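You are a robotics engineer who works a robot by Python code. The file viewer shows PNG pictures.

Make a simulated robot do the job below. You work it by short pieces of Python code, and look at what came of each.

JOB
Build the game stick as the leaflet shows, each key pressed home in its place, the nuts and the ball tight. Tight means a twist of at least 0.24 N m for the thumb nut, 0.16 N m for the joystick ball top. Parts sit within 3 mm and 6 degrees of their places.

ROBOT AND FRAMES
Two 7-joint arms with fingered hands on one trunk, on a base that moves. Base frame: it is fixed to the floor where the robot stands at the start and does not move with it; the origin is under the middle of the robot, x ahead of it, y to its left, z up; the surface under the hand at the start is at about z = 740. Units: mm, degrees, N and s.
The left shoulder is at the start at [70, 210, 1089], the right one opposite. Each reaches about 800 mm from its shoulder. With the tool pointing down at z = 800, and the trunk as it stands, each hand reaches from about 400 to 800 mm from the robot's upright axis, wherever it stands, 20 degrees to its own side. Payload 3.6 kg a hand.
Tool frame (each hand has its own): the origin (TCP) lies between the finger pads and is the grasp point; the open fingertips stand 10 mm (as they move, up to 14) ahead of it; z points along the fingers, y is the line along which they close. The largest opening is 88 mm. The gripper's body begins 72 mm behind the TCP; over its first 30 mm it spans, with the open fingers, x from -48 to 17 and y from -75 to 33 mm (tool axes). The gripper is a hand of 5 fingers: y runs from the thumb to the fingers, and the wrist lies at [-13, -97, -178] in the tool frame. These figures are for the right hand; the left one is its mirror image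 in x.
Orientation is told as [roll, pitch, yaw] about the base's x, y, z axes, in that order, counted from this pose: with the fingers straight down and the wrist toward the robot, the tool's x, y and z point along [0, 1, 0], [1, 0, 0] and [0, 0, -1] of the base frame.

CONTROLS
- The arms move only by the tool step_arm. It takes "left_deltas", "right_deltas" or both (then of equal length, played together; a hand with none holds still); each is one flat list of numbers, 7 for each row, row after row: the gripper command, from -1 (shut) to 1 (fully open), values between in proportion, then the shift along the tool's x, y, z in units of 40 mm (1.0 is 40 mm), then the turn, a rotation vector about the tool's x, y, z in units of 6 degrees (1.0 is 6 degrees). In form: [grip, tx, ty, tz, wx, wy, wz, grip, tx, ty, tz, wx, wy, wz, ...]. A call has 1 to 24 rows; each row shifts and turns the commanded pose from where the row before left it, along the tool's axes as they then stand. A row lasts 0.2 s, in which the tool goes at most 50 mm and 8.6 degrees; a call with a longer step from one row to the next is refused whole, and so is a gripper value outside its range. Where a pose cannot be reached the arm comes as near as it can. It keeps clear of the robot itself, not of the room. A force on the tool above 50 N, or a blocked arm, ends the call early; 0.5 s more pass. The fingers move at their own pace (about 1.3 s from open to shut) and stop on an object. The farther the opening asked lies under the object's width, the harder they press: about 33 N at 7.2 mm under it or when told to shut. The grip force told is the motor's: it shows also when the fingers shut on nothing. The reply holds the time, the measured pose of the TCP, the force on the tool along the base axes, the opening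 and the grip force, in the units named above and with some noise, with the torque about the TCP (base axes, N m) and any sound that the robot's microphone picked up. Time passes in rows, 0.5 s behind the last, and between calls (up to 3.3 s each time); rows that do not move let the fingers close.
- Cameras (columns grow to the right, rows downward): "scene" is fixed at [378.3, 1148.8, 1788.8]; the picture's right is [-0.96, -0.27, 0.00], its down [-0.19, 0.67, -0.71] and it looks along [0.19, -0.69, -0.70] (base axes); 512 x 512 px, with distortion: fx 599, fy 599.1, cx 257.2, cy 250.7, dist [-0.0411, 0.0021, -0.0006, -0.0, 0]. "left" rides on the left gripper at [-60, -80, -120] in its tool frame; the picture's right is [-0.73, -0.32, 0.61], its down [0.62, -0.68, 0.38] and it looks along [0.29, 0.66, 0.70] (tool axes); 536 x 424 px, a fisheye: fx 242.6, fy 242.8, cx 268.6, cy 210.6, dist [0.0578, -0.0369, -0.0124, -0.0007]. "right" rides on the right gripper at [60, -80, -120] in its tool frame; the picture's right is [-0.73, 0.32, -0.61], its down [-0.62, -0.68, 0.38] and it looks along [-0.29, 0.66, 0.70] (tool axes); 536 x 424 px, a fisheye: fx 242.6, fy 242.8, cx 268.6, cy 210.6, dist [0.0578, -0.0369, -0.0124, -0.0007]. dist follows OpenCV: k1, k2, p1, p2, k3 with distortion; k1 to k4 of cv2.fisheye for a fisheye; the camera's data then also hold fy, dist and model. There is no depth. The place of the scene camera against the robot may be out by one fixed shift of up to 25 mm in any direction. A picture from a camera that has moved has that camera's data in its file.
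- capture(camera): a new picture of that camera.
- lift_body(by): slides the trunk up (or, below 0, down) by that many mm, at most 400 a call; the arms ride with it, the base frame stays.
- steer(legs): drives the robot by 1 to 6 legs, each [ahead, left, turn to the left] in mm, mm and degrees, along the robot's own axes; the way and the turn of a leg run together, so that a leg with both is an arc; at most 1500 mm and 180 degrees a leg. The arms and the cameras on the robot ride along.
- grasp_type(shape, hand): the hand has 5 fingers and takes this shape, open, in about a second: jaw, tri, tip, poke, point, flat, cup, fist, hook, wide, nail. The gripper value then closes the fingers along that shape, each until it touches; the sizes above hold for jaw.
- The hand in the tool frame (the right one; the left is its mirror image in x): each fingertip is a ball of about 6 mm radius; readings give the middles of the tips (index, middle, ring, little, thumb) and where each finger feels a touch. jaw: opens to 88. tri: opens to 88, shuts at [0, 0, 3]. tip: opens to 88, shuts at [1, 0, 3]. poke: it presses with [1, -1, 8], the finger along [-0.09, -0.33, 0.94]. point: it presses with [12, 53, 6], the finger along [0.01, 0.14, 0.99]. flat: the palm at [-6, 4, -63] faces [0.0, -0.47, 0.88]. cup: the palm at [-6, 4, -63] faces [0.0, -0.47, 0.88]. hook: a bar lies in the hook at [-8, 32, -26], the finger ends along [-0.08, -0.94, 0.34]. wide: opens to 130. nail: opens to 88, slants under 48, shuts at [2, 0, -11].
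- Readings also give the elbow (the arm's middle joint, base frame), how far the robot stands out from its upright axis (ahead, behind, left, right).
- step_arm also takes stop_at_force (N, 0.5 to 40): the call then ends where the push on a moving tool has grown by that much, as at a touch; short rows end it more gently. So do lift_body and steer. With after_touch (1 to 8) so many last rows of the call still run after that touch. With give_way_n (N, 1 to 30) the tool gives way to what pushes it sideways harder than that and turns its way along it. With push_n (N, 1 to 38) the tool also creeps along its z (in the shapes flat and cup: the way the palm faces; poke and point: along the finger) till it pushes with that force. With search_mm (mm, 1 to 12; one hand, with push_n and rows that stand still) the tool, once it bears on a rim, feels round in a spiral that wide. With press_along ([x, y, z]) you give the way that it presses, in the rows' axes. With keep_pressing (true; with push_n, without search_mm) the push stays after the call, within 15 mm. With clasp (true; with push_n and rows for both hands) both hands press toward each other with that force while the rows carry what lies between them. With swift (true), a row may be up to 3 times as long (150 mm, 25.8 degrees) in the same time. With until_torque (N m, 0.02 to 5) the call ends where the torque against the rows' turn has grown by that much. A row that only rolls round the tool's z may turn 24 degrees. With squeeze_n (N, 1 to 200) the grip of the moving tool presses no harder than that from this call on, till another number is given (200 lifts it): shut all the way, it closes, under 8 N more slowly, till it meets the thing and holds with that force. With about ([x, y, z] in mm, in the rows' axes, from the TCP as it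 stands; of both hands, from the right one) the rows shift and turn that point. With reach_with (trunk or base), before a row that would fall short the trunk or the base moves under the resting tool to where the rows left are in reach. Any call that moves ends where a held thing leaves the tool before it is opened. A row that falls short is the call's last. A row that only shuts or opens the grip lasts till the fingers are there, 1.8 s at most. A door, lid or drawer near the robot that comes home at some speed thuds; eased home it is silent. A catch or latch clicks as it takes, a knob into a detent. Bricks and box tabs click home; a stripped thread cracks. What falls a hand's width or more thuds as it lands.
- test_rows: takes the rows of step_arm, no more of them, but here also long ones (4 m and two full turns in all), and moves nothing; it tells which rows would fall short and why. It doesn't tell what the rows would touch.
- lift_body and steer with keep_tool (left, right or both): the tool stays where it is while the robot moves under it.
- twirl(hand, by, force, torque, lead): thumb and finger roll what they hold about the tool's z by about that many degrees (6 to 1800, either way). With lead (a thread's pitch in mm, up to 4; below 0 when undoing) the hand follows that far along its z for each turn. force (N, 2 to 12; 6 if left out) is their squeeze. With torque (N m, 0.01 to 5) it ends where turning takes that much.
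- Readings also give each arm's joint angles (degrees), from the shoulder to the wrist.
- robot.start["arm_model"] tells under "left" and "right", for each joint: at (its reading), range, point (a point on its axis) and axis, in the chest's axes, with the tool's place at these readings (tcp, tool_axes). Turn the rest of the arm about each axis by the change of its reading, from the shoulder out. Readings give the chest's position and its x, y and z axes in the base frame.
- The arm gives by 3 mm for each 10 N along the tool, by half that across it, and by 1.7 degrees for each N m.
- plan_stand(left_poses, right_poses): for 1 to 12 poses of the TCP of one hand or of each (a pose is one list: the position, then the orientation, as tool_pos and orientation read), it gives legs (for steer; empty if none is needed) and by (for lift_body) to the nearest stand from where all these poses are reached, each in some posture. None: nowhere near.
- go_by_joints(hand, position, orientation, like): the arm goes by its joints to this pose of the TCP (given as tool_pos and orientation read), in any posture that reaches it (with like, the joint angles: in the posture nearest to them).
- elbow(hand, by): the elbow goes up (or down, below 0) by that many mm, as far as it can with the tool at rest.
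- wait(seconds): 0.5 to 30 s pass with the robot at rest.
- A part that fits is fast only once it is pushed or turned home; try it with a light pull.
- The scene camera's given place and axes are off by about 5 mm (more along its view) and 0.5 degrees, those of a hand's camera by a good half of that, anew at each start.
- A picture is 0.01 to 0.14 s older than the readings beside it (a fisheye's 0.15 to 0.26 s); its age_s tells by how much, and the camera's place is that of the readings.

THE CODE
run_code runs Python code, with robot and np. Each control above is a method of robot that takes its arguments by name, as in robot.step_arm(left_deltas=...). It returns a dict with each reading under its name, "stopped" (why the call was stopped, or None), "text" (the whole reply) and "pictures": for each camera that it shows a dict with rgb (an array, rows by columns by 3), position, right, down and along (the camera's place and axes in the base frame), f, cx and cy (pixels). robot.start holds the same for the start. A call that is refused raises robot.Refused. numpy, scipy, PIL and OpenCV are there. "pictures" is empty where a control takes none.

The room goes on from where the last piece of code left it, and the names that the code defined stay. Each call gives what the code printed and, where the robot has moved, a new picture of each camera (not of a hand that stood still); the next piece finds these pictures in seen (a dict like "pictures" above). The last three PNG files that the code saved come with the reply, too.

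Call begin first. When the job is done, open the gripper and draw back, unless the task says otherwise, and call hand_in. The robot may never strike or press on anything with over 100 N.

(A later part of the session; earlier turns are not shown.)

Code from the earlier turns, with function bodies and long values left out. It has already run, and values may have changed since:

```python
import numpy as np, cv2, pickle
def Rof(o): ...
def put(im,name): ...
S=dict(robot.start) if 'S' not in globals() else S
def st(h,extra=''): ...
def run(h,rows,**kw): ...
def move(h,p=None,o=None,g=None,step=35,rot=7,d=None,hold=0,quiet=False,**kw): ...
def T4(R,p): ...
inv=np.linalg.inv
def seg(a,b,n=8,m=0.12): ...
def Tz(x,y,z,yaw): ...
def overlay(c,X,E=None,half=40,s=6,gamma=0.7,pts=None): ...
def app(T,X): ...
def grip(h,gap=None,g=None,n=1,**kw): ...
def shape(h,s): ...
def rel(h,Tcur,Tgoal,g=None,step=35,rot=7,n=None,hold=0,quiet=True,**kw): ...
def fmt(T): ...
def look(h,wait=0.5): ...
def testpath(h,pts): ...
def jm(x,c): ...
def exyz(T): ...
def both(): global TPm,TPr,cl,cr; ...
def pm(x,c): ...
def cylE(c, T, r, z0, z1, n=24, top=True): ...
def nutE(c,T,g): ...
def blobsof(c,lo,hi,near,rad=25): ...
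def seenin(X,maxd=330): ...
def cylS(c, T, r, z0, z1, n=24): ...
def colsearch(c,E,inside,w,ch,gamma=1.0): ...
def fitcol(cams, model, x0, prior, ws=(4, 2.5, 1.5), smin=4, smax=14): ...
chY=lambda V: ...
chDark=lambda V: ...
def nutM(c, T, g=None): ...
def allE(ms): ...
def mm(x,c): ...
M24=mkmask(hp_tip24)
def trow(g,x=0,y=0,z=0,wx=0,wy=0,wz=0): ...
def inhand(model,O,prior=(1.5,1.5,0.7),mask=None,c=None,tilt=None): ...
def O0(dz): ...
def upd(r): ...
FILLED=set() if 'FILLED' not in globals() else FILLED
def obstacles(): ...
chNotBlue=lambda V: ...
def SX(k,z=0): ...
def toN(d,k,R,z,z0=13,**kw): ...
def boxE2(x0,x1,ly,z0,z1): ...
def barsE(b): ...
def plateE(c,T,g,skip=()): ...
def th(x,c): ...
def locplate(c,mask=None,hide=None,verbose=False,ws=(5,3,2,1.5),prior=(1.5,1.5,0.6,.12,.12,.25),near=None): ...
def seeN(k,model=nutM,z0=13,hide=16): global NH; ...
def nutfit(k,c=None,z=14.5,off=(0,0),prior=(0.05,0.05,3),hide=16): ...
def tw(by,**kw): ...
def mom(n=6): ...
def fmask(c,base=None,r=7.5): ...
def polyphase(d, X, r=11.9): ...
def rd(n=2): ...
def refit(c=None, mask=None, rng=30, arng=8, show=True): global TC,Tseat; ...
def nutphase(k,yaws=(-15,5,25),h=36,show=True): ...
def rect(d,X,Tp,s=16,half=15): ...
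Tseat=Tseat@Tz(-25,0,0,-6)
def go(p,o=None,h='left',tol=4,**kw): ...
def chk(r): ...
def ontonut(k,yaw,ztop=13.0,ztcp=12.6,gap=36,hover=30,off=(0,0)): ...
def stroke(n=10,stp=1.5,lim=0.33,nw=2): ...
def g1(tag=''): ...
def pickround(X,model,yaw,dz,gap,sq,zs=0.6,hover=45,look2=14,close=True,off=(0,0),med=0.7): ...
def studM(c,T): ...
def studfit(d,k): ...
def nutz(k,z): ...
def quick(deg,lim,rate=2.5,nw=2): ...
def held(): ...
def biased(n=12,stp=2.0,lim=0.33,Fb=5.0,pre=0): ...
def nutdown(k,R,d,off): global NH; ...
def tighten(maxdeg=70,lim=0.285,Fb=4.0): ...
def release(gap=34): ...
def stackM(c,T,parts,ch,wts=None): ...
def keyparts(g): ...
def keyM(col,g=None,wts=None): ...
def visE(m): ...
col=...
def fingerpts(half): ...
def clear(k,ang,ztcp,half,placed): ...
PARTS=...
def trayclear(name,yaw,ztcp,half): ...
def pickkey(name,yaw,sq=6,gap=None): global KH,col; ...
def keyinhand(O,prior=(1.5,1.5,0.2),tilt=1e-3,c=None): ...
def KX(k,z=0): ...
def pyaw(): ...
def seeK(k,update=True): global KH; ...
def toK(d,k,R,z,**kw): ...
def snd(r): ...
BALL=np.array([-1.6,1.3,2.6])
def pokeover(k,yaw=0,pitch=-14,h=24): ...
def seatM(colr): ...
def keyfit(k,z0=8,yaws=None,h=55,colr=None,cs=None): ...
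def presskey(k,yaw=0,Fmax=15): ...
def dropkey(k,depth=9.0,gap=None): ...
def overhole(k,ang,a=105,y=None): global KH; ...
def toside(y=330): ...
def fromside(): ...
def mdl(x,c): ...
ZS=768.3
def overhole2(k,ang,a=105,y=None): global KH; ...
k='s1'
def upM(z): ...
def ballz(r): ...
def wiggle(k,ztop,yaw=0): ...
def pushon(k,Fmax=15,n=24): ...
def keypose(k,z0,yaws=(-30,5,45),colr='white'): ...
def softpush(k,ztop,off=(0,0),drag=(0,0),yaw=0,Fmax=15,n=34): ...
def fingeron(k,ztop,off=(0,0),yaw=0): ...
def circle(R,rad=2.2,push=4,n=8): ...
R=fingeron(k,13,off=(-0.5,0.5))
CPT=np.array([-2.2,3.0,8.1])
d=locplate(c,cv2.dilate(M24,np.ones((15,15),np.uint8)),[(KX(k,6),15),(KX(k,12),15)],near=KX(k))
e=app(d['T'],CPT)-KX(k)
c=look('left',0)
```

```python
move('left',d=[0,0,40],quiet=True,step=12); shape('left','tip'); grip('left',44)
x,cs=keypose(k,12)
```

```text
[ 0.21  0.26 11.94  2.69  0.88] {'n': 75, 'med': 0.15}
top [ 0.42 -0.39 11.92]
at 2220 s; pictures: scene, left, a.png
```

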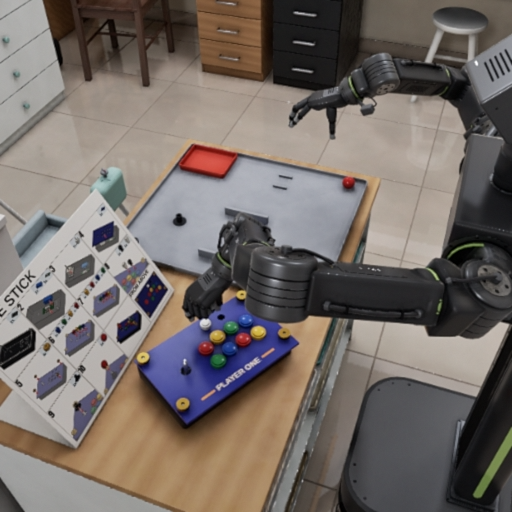

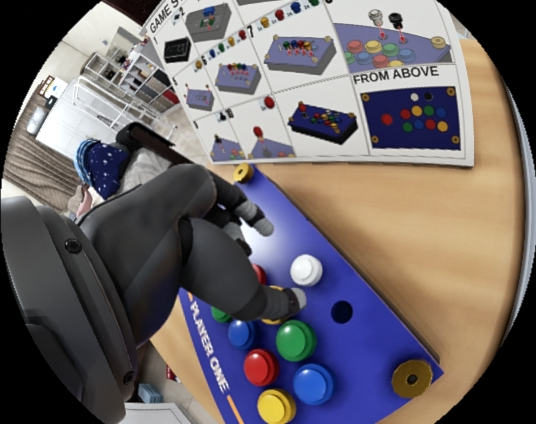

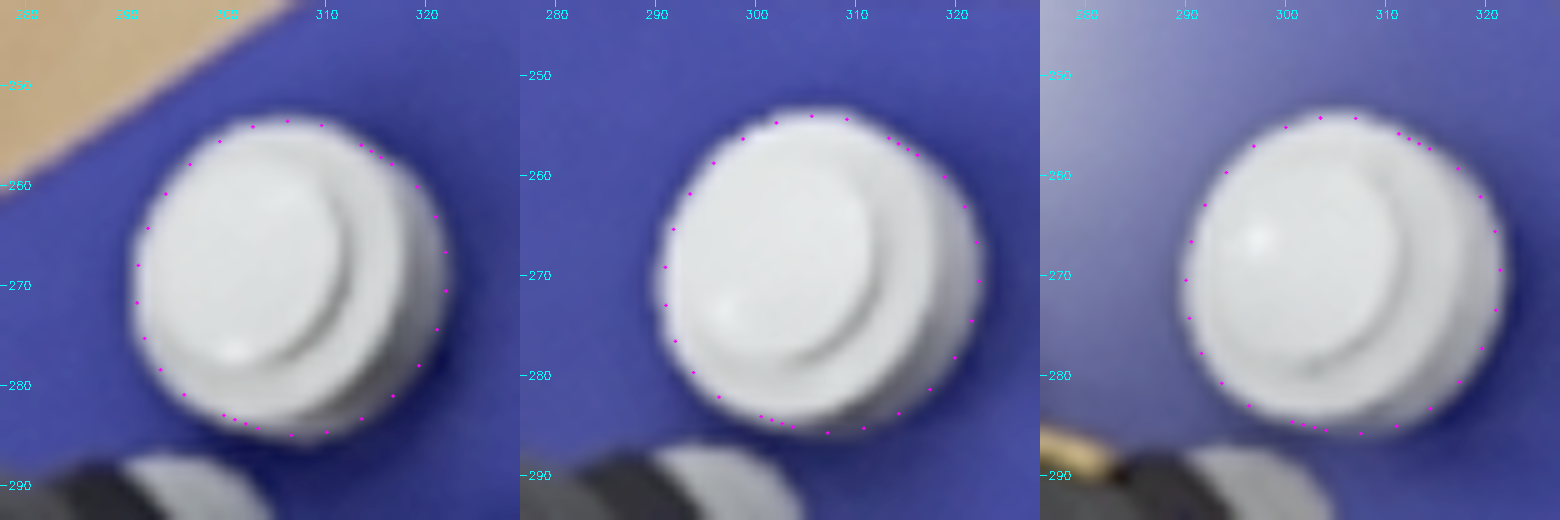

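```python
open('lib27.py','a').write('''
CPT=np.array([-3.0,2.6,8.4])
def softpush(k,ztop,off=(0,0),yaw=0,Fmax=15,Fjam=14,n=34):
    go(KX(k,60),[0,0,yaw]); shape('left','poke'); grip('left',g=-1,squeeze_n=200)
    R=Rof([0,-14,yaw]); O=Tseat[:3,:3]@np.array([off[0],off[1],0.]); h=ztop+5+3.5
    go(KX(k,h+14)+O-R@CPT,R,hold=1)
    for i in range(2):
        c=look('left'); d=locplate(c,cv2.dilate(M24,np.ones((15,15),np.uint8)),[(KX(k,6),15),(KX(k,ztop),15)],near=KX(k))
        chk(rel('left',d['T'],T4(R,KX(k,h+3-3*i)+O-R@CPT),step=8,stop_at_force=4))
    heard=[]; F=np.zeros(3)
    for i in range(n):
        dv=np.r_[np.clip(np.where(np.abs(F[:2])>0.7,F[:2],0)*0.3*(F[2]>1.5),-0.8,0.8),-1.0]
        r=run('left',[trow(-1,*(dv@R))],stop_at_force=12); F=np.array(r['left_contact_force']); heard+=snd(r); zb=ballz(r)
        print(np.round(dv,1),'ball z %.1f'%zb,F,(S.get('left_touch') or [None])[0],snd(r),r['stopped'] or '')
        if F[2]>(Fmax if heard else 24 if zb<21 else Fjam) or r['stopped'] or np.hypot(F[0],F[1])>6: break
    r=move('left',d=[0,0,45],quiet=True,step=12); heard+=snd(r)
    shape('left','tip'); grip('left',40)
    if heard: FILLED.add(k)
    return heard
''');exec(open('lib27.py').read())
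h=softpush(k,12,off=(-0.4,1.5)); print(h)
x,cs=keyfit(k,9,(0,30))
```

```text
[ 0.  0. -1.] ball z 24.2 [-1.3  0.6  0.3] None [] 
[-0.  0. -1.] ball z 22.9 [-0.3  0.   0.4] [-2.9, -0.7, 8.0] [] 
[ 0.  0. -1.] ball z 23.0 [-0.8  1.4  4.4] [-4.9, 2.0, 9.5] [] 
[-0.2  0.4 -1. ] ball z 23.1 [-1.8 -0.6  5.9] [-3.6, 1.4, 8.8] [] 
[-0.5  0.  -1. ] ball z 23.9 [-1.3  0.3  8.3] [-3.9, 4.2, 8.7] [] 
[-0.4  0.  -1. ] ball z 23.7 [-2.2  0.3 10.5] [-4.1, 3.2, 8.5] [] 
[-0.7  0.  -1. ] ball z 23.5 [-1.   0.2 11.7] [-4.4, 4.7, 9.6] [] 
[-0.3  0.  -1. ] ball z 24.7 [ 0.2  1.6 13.6] [-3.9, 4.2, 8.8] [] 
[ 0.   0.5 -1. ] ball z 21.6 [-0.9 -0.5  9.4] [-3.7, 4.8, 9.1] ['heard: snap'] 
[-0.3  0.  -1. ] ball z 19.4 [1.8 1.1 5.2] [-4.2, 3.2, 7.8] [] 
[ 0.5  0.3 -1. ] ball z 17.9 [ 2.8 -0.1  9.6] [-3.8, 2.2, 8.3] [] 
[ 0.8  0.  -1. ] ball z 17.8 [ 2.5 -0.4 11.1] [-3.9, 1.7, 8.0] [] 
[ 0.8  0.  -1. ] ball z 17.8 [-1.7  2.2 14.7] [-3.9, 1.9, 8.8] [] 
[-0.5  0.7 -1. ] ball z 17.0 [-1.4  0.4 16.2] [-4.2, 2.9, 8.1] [] 
['heard: snap']
s1 collar top [ 0.17 -0.34  9.  ] {'n': 58, 'med': 0.28}
at 2246 s; pictures: scene, left, a.png
```

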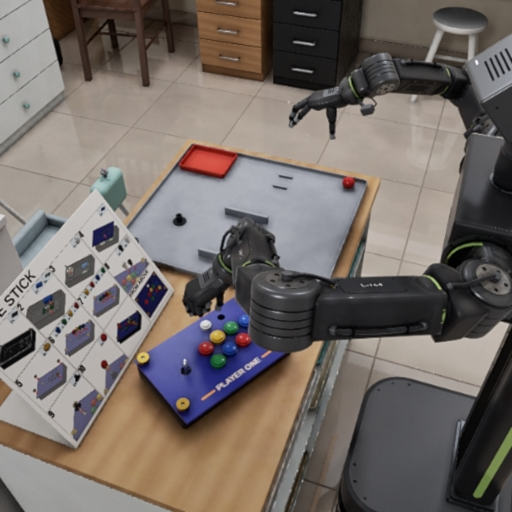

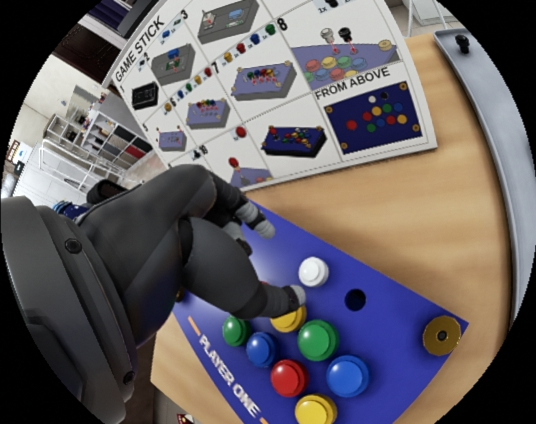

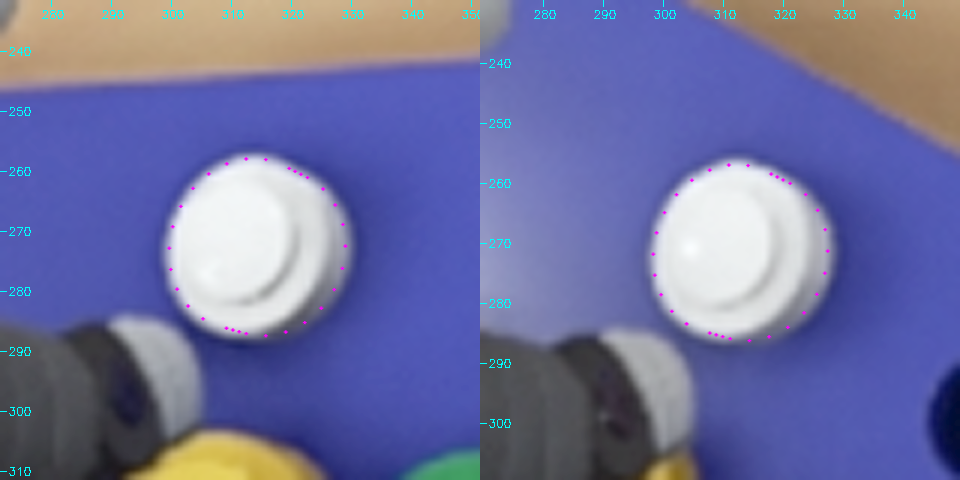

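```python
grip('left',32)
toside(370)
pts=[([900,120,890],[0,0,-25]),([972,212,845],[0,0,-12]),([972,212,767],[0,0,-12])]
print(testpath('left',pts)); print(trayclear('black',-12,767.6,15.7))
for p,o in pts[:2]: go(p,o); print(S['left_elbow'])
c=look('left')
E=np.concatenate([seg([828,319,738],[1000,303,1042],30),visE(keyM('black')(c,Tz(972.3,212.8,ZS,0)))])
put(overlay(c,[972,212,768],E,half=150,s=3),'a.png')
```

```text
base [113.0, 368.5, -4.6]
base [187.0, 369.3, -94.6]
every row is in reach
(np.float64(17.1), 'far')
[662.5, 423.0, 1049.1]
[650.7, 436.7, 1039.9]
at 2264 s; pictures: scene, right, left, a.png
```

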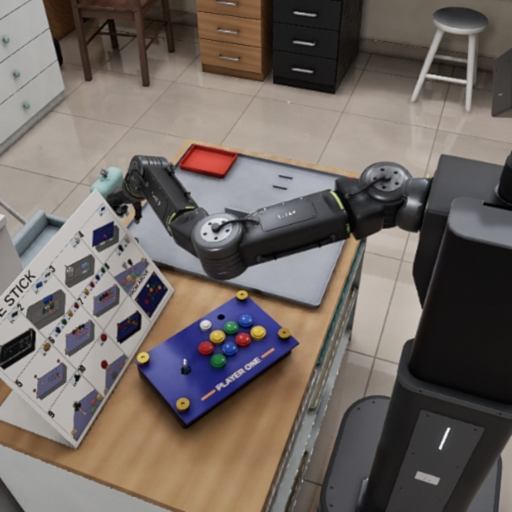

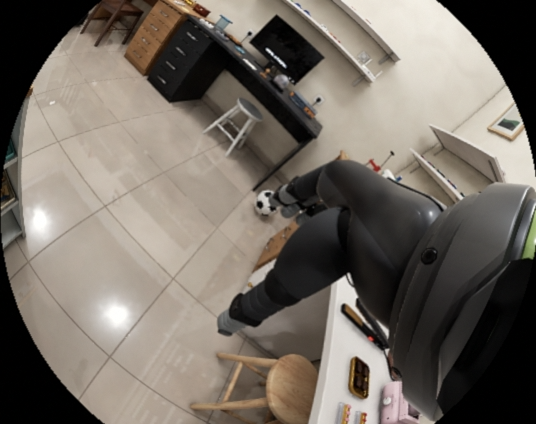

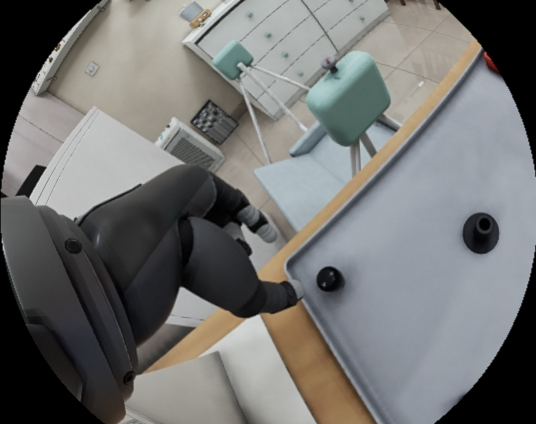

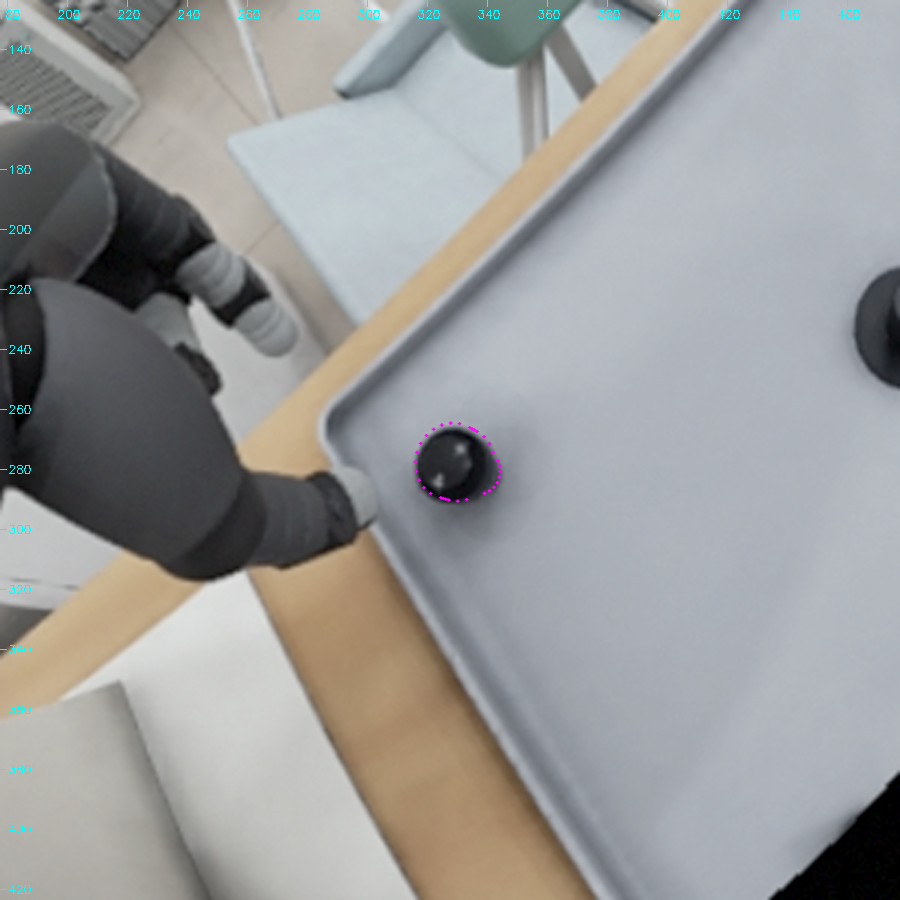

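```python
cside3=c
pickkey('black',-12,sq=5)
cside4=look('left')
go([955,190,860],[0,0,-14]); go([900,100,900],[0,0,-28]); fromside(); g1()
k='s2'; d,e=overhole2(k,50,a=110); g1()
```

```text
fit [971.37 211.9  768.24] {'n': 31, 'med': 0.09}
fit [972.05 211.77 768.09] {'n': 32, 'med': 0.15}
in tool [ 0.1   0.38 -0.35] {'n': 34, 'med': 0.2} None
 left t 2271.6 p [971.4, 212.3, 767.0] o [-0.1, -0.2, -11.8] F [-0.8, -0.3, 0.1] M [0.0, -0.01, -0.05] gap 18.3 gf 4.9 stop: None
    | left_mean force: [-0.15, 0.03, 0.01]
    | left_touch: [[-1.4, 9.9, 2.7], -, -, -, [0.0, -12.8, 2.1]]
    | right_mean force: [0.14, 0.01, -0.13]
    | left joints allow a turn about the tool's z of: [70.0, -80.0]
    | stops so far: 1
shut t 2271.6 z 767.0 gap 18.3 gf 4.9 F [-0.8, -0.3, 0.1] Mz -0.05 [-1.2, 14.5, 2.8] [0.5, -16.8, 3.4] [[-1.4, 9.9, 2.7], None, None, None, [0.0, -12.8, 2.1]]
lifted t 2273.2 z 808.6 gap 18.3 gf 4.7 F [0.3, 0.5, 0.6] Mz 0.0 [-1.2, 14.5, 2.8] [0.5, -16.8, 3.4] [[-0.3, 10.4, 2.3], None, None, None, [-0.7, -13.4, 2.2]]
in hand [ 0.45 -0.98 -0.39] tilt [ 0. -0.] {'n': 16, 'med': 0.24}
base [113.6, 370.6, -4.5]
 t 2289.2 z 935.4 gap 18.4 gf 4.9 F [-0.4, 0.2, 0.9] Mz 0.0 [-1.2, 14.5, 2.8] [-0.7, -16.0, 2.6] [[-0.8, 11.0, 3.0], None, None, None, [-0.5, -11.8, 2.3]]
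base [126.0, 259.8, -4.4]
in hand [ 0.46 -0.35 -0.4 ] tilt [-0. -0.] {'n': 15, 'med': 0.22}
   err (bottom) [-1.87  1.66 51.17] loc [-0.07 -0.51  0.03 -0.   -0.01 -0.02] [0.27, 0.1, -0.07]
in hand [ 0.09 -0.54 -0.39] tilt [-0. -0.] {'n': 10, 'med': 0.24}
   err (bottom) [-0.06 -1.33 14.8 ] loc [ 0.46 -0.97  0.05 -0.   -0.01 -0.03] [-0.04, -0.06, -0.08]
   err (bottom) [0.03 0.03 3.  ] loc [ 0.42 -0.16  0.03 -0.   -0.   -0.03] [0.24, 0.31, 0.03]
 t 2298.1 z 821.0 gap 18.4 gf 5.1 F [0.4, 0.3, 0.1] Mz 0.01 [-1.2, 14.5, 2.8] [-0.7, -16.0, 2.6] [[-0.9, 11.8, 2.9], None, None, None, [0.3, -11.7, 1.0]]
at 2298 s; pictures: scene, right, left, a.png, b.png
```

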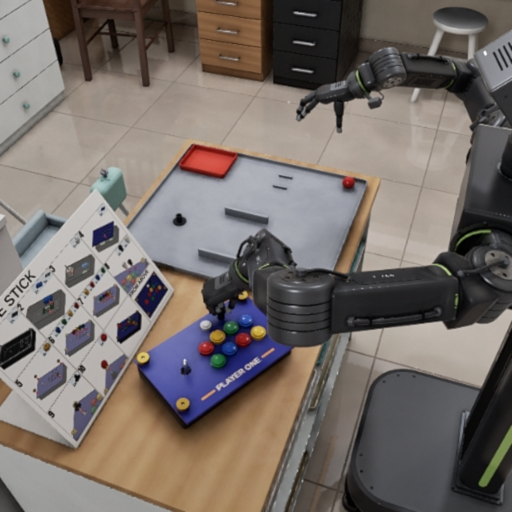

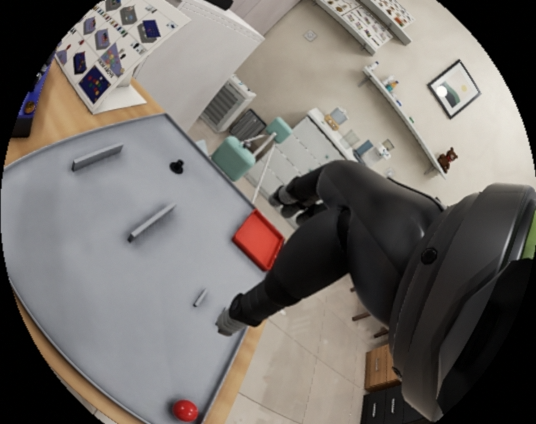

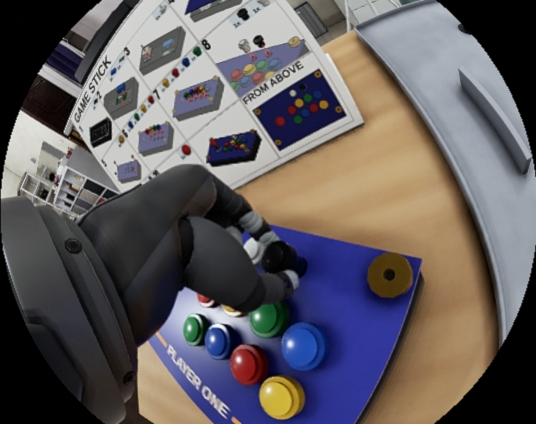

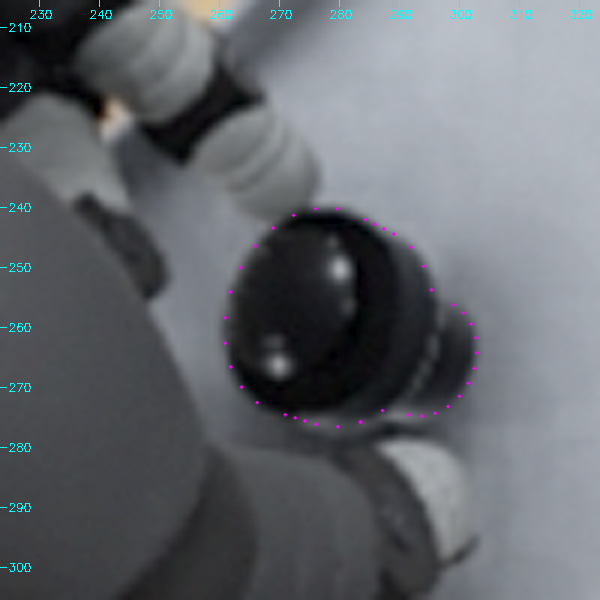

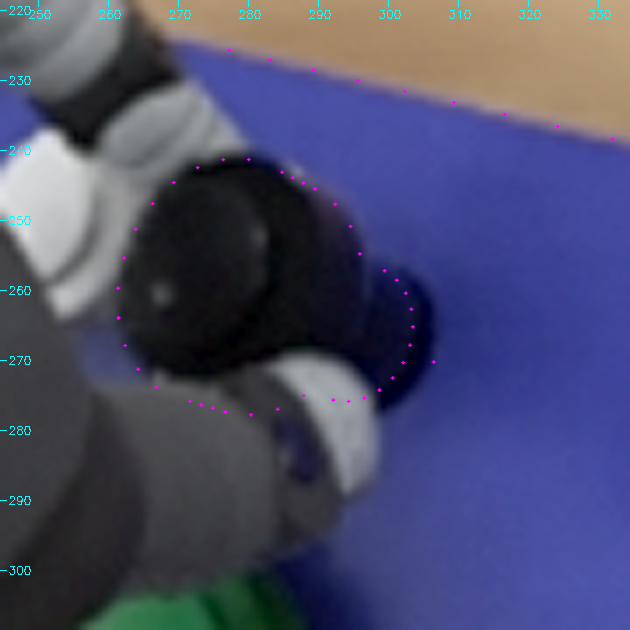

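```python
def feed(k,goal=-10.3,e=None):
    z0=S['left_tool_pos'][2]-e[2]; pos=np.zeros(2); j=0
    pat=[r_*np.array([np.cos(a),np.sin(a)]) for r_ in (0.6,1.1,1.6) for a in np.radians([0,90,180,270])+r_]
    F=np.zeros(3)
    for i in range(34):
        if F[2]<1.8: dv=[0,0,1.0]
        else:
            if j>=len(pat): break
            dv=list(pat[j]-pos)+[0]; pos=pat[j]; j+=1
        r=run('left',[trow(-1,*dv)],stop_at_force=6); F=np.array(r['left_contact_force']); z=r['left_tool_pos'][2]-z0
        print(np.round(dv,1),'z %.1f'%z,F,snd(r),r['stopped'] or '')
        if z<goal or r['stopped']: break
    return seeK(k,update=False)
chk(run('left',[trow(-1,0,0,1)]*5,stop_at_force=3)); d,e=seeK(k,update=False)
d,e=feed(k,e=e)
put(overlay(d,KX(k,8),np.concatenate([d['E'],visE(keyM(col)(d,d['T']@KH))]),half=45,s=7),'b.png')
```

```text
err (bottom) [ 0.47  0.11 -1.79] loc [-0.06 -0.53 -0.07 -0.   -0.01 -0.02] [0.23, 0.09, -0.05]
[0. 0. 1.] z -3.4 [ 0.1  0.9 -0.5] [] 
[0. 0. 1.] z -4.5 [-0.5  0.5 -0.1] [] 
[0. 0. 1.] z -4.9 [-0.6  0.1  0.9] [] 
[0. 0. 1.] z -6.3 [ 0.8 -0.3  2.8] [] 
[0.5 0.3 0. ] z -6.6 [ 0.1 -0.2  1.6] [] 
[0. 0. 1.] z -6.6 [-0.4  1.1  2.2] [] 
[-0.8  0.2  0. ] z -6.2 [0.1 0.  1.1] [] 
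[0. 0. 1.] z -6.6 [-0.2  0.1  4.1] [] 
[-0.2 -0.8  0. ] z -6.7 [-0.8  0.   3.1] [] 
[ 0.8 -0.2  0. ] z -6.6 [-0.4  0.7  3.1] [] 
[0.2 1.5 0. ] z -6.8 [-0.3 -0.7  4.2] [] 
[-1.5 -0.5  0. ] z -6.7 [0.7 0.3 2.6] [] 
[ 0.5 -1.5  0. ] z -8.1 [1.5 0.4 2.2] [] 
[1.5 0.5 0. ] z -7.6 [ 1.3 -0.3  2.5] [] 
[-1.   2.1  0. ] z -6.8 [-0.8  0.1  2. ] [] 
[-1.6 -1.6  0. ] z -7.4 [0.1 1.5 1.7] [] 
[0. 0. 1.] z -7.6 [1.1 0.7 3. ] [] 
[ 1.6 -1.6  0. ] z -6.8 [1.7 0.3 4. ] [] 
[1.6 1.6 0. ] z -7.3 [ 0.2 -1.   4.1] [] 
   err (bottom) [-1.03  0.59 -6.86] loc [ 0.06 -0.57  0.   -0.    0.    0.03] [0.56, -0.67, 3.09]
at 2312 s; pictures: scene, left, b.png
```

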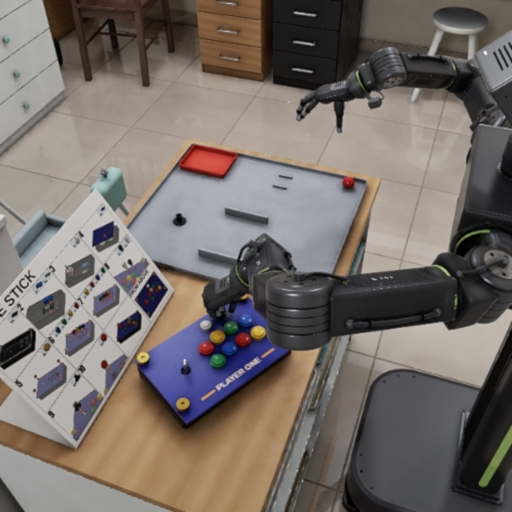

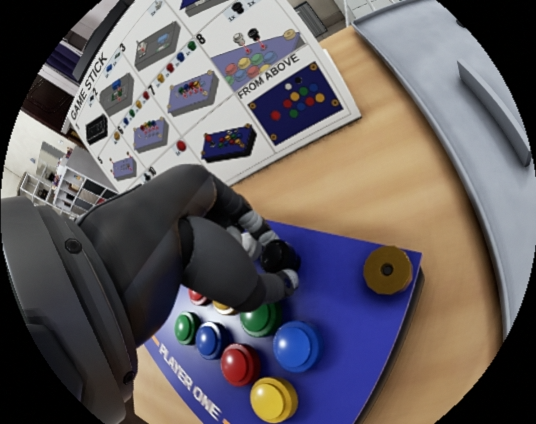

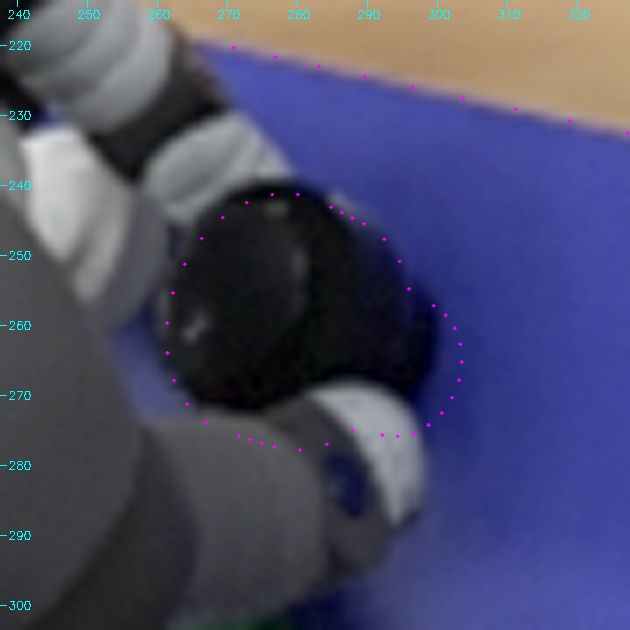

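```python
ee=inv(d['T'])[:3,:3]@Tseat[:3,:3]@np.array([-e[0],-e[1],0]); run('left',[trow(-1,ee[0],ee[1],-0.5)])
r=grip('left',28); print(r['left_contact_force'],snd(r)); chk(move('left',d=[0,0,25],step=8,quiet=True))
x,cs=keypose(k,17,colr='black')
```

```text
[-0.6, 0.1, -0.3] []
[-0.06 -0.42 16.82 -2.78 -1.2 ] {'n': 73, 'med': 0.23}
top [-0.46  0.49 16.79]
at 2322 s; pictures: scene, left, a.png
```

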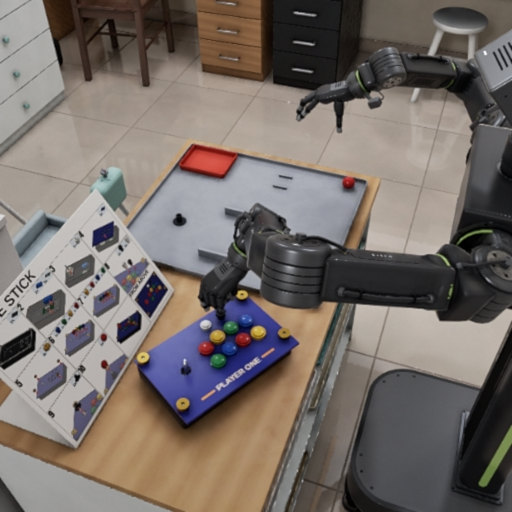

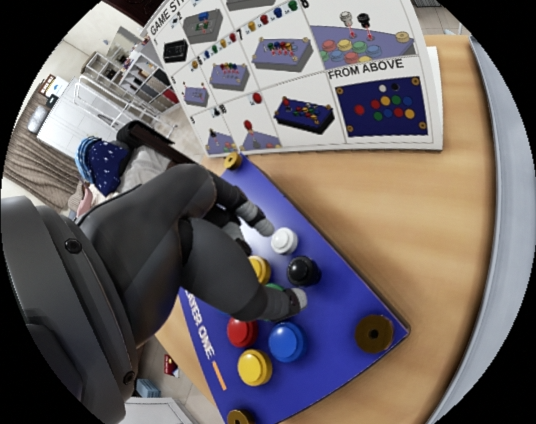

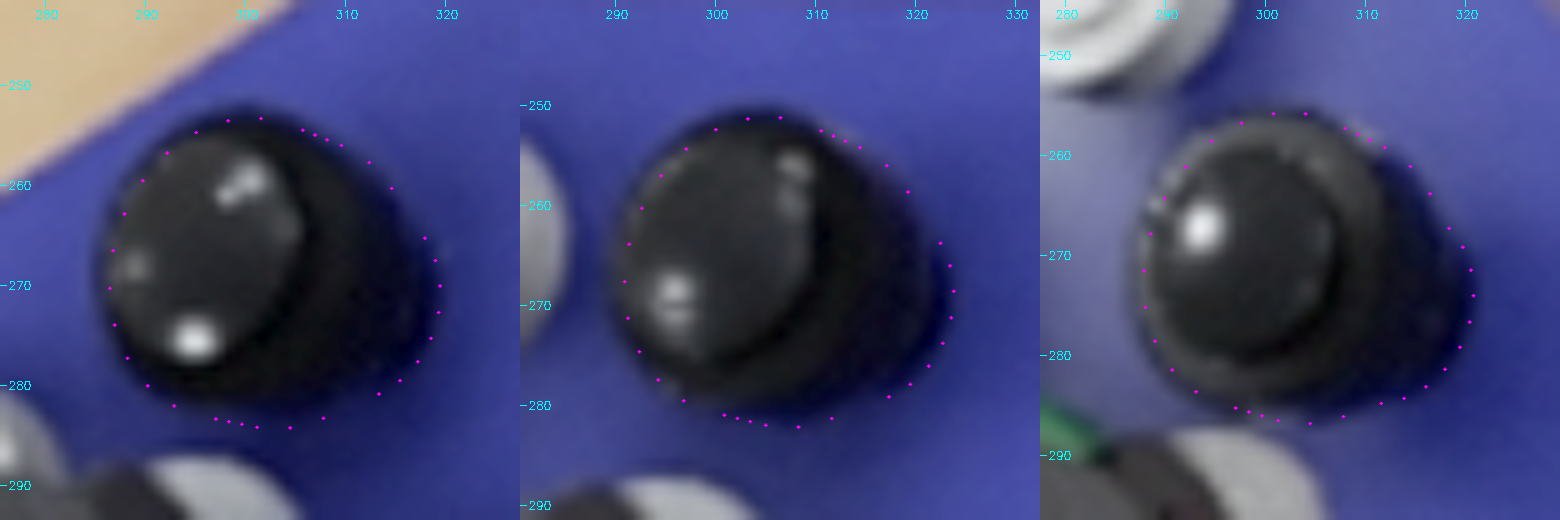

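```python
import inspect
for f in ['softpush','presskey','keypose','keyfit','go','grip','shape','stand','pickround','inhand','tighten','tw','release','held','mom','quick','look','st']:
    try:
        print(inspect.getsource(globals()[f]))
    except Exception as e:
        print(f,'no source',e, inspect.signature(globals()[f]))
st()
```

```text
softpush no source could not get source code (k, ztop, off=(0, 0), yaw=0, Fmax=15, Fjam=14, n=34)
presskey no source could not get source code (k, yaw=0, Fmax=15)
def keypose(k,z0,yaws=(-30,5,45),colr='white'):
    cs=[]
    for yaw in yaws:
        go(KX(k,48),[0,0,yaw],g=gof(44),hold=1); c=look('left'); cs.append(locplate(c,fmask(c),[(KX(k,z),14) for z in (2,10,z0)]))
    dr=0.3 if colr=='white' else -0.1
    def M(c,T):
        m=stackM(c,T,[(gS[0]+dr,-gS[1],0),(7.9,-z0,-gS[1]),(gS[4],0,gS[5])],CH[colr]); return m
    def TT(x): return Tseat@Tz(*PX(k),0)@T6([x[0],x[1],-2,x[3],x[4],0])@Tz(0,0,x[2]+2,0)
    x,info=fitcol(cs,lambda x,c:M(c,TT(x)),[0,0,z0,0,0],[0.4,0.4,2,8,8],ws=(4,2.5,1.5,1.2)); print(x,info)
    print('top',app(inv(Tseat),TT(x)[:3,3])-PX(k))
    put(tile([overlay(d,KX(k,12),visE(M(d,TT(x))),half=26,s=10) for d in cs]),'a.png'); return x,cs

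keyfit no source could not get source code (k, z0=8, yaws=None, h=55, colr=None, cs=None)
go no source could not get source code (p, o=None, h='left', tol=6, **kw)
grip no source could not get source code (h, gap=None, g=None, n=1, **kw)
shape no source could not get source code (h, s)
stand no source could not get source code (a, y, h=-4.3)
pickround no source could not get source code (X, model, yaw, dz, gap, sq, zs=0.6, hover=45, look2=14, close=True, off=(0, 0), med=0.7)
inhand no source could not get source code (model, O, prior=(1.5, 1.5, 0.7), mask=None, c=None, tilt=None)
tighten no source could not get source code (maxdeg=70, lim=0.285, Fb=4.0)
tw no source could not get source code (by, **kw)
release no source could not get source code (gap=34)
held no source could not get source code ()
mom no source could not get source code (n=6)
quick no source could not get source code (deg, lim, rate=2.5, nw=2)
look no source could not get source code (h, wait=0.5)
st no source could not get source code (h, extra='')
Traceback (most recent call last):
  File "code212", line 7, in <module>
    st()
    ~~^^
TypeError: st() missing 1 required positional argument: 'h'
at 2322 s; pictures: none, as the robot has not moved
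```

```python
import types
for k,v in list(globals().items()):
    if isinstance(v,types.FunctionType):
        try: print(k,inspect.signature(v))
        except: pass
st('left'); st('right')
print(S.keys() if hasattr(S,'keys') else S)
print(CPT, KX('s2',16.8), KX('J'), PARTS)
```

```text
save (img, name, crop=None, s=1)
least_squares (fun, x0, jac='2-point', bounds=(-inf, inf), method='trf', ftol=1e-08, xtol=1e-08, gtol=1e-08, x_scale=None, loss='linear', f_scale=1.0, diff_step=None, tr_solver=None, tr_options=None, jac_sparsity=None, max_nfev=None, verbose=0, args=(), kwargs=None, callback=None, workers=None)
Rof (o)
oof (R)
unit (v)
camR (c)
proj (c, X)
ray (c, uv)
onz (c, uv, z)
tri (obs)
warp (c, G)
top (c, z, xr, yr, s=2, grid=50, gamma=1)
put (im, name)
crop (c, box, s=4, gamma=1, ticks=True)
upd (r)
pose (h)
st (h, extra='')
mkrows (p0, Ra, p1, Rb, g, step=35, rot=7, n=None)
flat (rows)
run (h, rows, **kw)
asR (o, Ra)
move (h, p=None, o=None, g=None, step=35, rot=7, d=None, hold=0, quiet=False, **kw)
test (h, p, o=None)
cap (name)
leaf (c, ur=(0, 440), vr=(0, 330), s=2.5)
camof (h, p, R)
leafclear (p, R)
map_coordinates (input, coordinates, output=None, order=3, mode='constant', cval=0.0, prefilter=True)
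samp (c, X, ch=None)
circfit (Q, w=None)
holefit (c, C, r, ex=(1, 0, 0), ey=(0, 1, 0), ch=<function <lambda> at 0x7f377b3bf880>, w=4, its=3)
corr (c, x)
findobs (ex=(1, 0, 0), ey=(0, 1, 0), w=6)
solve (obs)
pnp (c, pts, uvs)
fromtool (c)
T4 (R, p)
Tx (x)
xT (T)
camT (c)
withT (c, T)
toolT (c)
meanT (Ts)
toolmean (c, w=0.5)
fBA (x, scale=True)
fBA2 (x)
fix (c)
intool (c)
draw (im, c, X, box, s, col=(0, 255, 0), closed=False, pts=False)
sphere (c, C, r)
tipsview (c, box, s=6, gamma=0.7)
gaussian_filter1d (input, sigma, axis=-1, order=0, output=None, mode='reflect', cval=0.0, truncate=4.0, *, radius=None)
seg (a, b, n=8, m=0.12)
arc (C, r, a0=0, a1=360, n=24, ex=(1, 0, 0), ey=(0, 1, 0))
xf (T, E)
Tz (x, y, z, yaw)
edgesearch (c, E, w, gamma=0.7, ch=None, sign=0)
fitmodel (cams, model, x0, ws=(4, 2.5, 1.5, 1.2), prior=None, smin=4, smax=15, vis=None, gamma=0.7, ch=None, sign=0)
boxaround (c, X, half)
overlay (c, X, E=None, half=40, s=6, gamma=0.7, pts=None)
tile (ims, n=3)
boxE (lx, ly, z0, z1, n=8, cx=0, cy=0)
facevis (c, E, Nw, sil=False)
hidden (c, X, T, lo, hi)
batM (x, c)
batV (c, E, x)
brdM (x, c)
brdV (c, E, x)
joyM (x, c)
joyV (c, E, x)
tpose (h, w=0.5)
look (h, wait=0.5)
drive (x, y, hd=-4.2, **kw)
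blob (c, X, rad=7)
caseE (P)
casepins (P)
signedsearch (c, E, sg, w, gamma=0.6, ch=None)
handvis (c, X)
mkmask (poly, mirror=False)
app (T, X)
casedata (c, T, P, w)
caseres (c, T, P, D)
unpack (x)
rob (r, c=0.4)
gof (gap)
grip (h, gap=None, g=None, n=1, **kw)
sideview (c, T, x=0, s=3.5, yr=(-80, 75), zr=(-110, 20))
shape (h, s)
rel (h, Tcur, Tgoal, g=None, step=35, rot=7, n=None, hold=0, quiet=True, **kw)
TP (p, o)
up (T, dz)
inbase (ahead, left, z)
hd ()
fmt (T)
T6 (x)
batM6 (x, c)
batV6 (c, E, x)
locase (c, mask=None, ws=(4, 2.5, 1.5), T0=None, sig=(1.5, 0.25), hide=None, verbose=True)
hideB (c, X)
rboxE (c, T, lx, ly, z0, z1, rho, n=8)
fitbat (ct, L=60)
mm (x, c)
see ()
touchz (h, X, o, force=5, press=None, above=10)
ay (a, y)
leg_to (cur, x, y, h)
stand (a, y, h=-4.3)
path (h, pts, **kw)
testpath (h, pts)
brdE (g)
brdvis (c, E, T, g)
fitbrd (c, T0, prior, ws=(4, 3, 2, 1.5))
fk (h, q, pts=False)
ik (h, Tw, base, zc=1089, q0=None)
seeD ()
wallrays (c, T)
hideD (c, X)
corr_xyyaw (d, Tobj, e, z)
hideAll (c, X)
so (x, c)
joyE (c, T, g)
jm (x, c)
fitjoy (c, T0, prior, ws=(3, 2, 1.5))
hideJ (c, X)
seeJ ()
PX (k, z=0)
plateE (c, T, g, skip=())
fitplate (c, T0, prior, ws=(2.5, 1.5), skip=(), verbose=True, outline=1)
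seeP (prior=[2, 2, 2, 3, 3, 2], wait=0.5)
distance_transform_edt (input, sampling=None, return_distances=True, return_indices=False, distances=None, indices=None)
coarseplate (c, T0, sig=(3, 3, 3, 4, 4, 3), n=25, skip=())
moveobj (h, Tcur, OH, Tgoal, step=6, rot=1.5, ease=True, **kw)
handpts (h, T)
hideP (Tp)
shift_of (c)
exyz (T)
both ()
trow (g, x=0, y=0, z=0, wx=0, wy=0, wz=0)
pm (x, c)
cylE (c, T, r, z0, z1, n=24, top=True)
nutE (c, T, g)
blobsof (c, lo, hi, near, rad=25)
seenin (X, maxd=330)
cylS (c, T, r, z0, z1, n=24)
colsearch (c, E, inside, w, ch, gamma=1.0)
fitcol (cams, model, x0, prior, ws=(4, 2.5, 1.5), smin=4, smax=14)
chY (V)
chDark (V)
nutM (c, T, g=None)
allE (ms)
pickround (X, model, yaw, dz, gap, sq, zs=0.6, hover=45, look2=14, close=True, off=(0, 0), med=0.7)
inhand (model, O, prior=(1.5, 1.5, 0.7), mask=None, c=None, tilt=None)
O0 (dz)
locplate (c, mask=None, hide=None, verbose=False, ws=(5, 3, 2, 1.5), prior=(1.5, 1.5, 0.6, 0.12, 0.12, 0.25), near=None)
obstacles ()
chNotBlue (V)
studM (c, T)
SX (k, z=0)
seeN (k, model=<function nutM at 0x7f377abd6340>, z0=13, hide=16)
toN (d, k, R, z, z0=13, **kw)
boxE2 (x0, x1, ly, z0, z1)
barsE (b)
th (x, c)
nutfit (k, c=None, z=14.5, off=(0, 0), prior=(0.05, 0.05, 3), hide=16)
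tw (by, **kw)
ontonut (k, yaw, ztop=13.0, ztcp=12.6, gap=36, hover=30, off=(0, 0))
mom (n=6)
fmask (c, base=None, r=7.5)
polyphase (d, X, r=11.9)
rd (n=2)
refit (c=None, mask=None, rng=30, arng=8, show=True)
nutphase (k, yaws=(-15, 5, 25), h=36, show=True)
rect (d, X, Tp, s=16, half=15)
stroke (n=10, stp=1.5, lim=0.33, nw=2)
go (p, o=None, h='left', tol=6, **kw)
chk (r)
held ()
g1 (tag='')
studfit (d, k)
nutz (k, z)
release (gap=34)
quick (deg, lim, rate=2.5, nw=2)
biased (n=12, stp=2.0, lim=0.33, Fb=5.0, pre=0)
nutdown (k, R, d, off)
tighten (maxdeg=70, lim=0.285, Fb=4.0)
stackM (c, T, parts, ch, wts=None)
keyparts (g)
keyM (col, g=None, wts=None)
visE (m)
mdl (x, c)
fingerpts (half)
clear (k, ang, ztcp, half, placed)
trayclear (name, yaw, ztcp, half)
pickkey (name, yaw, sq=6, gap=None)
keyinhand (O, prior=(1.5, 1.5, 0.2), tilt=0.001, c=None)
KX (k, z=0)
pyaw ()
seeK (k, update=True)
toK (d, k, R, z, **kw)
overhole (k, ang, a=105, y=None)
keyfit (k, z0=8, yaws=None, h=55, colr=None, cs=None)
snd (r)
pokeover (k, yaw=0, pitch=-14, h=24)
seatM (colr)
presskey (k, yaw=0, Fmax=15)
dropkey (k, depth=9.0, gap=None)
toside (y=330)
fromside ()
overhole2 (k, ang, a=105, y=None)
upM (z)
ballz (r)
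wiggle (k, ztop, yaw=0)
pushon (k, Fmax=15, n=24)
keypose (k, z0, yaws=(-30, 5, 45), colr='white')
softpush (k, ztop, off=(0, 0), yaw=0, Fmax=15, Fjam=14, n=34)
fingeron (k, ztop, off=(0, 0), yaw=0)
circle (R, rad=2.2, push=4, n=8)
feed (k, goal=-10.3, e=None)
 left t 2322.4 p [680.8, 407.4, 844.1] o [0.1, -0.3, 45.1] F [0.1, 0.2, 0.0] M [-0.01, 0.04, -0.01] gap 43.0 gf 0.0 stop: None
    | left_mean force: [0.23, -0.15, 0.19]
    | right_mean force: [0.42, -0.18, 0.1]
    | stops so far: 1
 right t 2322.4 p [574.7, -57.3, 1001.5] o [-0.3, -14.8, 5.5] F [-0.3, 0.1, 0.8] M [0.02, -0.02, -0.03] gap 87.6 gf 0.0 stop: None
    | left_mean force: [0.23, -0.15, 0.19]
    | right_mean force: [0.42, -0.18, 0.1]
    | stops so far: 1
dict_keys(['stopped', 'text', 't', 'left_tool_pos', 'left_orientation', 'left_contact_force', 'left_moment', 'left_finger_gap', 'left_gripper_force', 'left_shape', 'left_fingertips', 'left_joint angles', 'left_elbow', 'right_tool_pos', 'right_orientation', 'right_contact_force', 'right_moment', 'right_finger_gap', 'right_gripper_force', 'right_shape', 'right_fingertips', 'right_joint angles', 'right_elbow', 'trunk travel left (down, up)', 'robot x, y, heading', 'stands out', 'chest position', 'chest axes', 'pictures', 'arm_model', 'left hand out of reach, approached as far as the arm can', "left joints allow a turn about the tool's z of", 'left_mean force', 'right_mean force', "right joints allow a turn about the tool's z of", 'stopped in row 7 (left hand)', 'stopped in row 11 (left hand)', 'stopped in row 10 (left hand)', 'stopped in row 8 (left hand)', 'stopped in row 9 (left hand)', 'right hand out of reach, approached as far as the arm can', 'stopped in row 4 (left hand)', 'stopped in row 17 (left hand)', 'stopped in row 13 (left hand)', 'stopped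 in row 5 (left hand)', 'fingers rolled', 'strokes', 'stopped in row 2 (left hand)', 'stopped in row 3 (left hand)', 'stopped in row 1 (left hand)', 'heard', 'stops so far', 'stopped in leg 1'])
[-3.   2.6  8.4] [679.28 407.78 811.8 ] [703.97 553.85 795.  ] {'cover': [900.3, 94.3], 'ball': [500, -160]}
at 2322 s; pictures: none, as the robot has not moved
```

```python
heard=softpush('s2',16.8,off=(0.4,-0.8))
print(heard); st('left')
```

```text
[ 0.  0. -1.] ball z 30.6 [-0.1  0.3  2.5] [-4.1, 3.1, 8.9] [] 
[ 0.  0. -1.] ball z 29.7 [0.5 0.  3.1] [-4.1, 3.7, 9.4] [] 
[ 0.  0. -1.] ball z 26.4 [ 0.8 -0.2  4.2] [-4.2, 3.4, 9.6] [] 
[ 0.2  0.  -1. ] ball z 27.8 [ 0.1 -0.5  3.9] [-4.7, 2.8, 8.9] [] 
[ 0.  0. -1.] ball z 25.5 [1.1 0.4 3.4] [-3.6, 3.7, 9.0] [] 
[ 0.3  0.  -1. ] ball z 25.7 [ 0.5 -0.4  3.9] [-4.0, 3.5, 9.2] [] 
[ 0.  0. -1.] ball z 25.4 [-0.3 -1.   5.2] [-4.4, 2.6, 9.2] [] 
[ 0.  -0.3 -1. ] ball z 25.5 [-0.1  0.3  7.7] [-3.8, 3.6, 8.8] [] 
[ 0.  0. -1.] ball z 24.6 [ 0.4 -1.3  7. ] [-4.0, 2.7, 8.9] [] 
[ 0.  -0.4 -1. ] ball z 24.6 [-0.4  0.   9.8] [-4.0, 3.1, 8.9] [] 
[ 0.  0. -1.] ball z 24.4 [ 0.1  0.  11. ] [-4.1, 1.9, 9.0] [] 
[ 0.  0. -1.] ball z 24.1 [ 1.6  0.4 13.5] [-4.0, 1.8, 8.5] [] 
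[ 0.5  0.  -1. ] ball z 23.1 [ 3.1  2.  13.6] [-4.5, 1.4, 7.7] [] 
[ 0.8  0.6 -1. ] ball z 20.9 [3.2 1.2 8.9] [-4.8, -1.2, 7.5] ['heard: snap'] 
[ 0.8  0.4 -1. ] ball z 20.0 [ 3.2  0.7 11.3] [-5.2, -1.7, 8.7] [] 
[ 0.8  0.  -1. ] ball z 18.9 [ 3.7  3.  15.1] [-5.3, -2.9, 7.3] [] 
['heard: snap']
 left t 2345.2 p [678.1, 408.6, 854.2] o [0.0, -14.2, 0.0] F [-0.4, -0.4, 0.5] M [0.0, 0.0, 0.01] gap 36.9 gf 0.1 stop: None
    | left_mean force: [0.04, -0.1, 0.04]
    | right_mean force: [0.07, -0.06, -0.15]
    | left joints allow a turn about the tool's z of: [50.0, -100.0]
    | stops so far: 1
at 2345 s; pictures: scene, left
```

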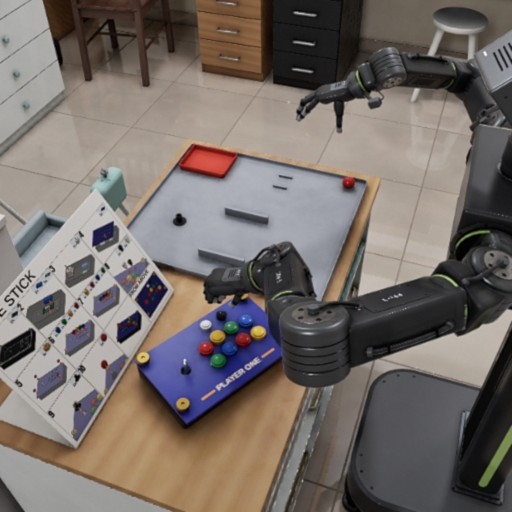

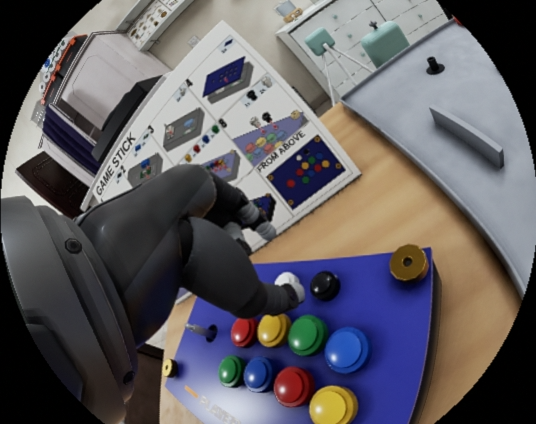

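```python
shape('left','tip')
x=keyfit('s2',9,(0,30),colr='black')
print(x if not isinstance(x,tuple) else x[0])
print(fmt(Tseat)); st('left')
```

```text
s2 collar top [-0.4  -0.34  8.33] {'n': 59, 'med': 0.27}
[-0.4  -0.34  8.33]
[666.28 488.82 795.  ] [180.     0.    56.09]
 left t 2349.9 p [679.2, 408.9, 849.8] o [-0.3, 0.0, 30.3] F [0.1, -0.7, 0.8] M [-0.02, 0.02, -0.03] gap 82.3 gf 0.0 stop: None
    | left_mean force: [0.09, -0.11, -0.22]
    | right_mean force: [0.39, 0.13, -0.29]
    | stops so far: 1
at 2350 s; pictures: scene, left, a.png
```

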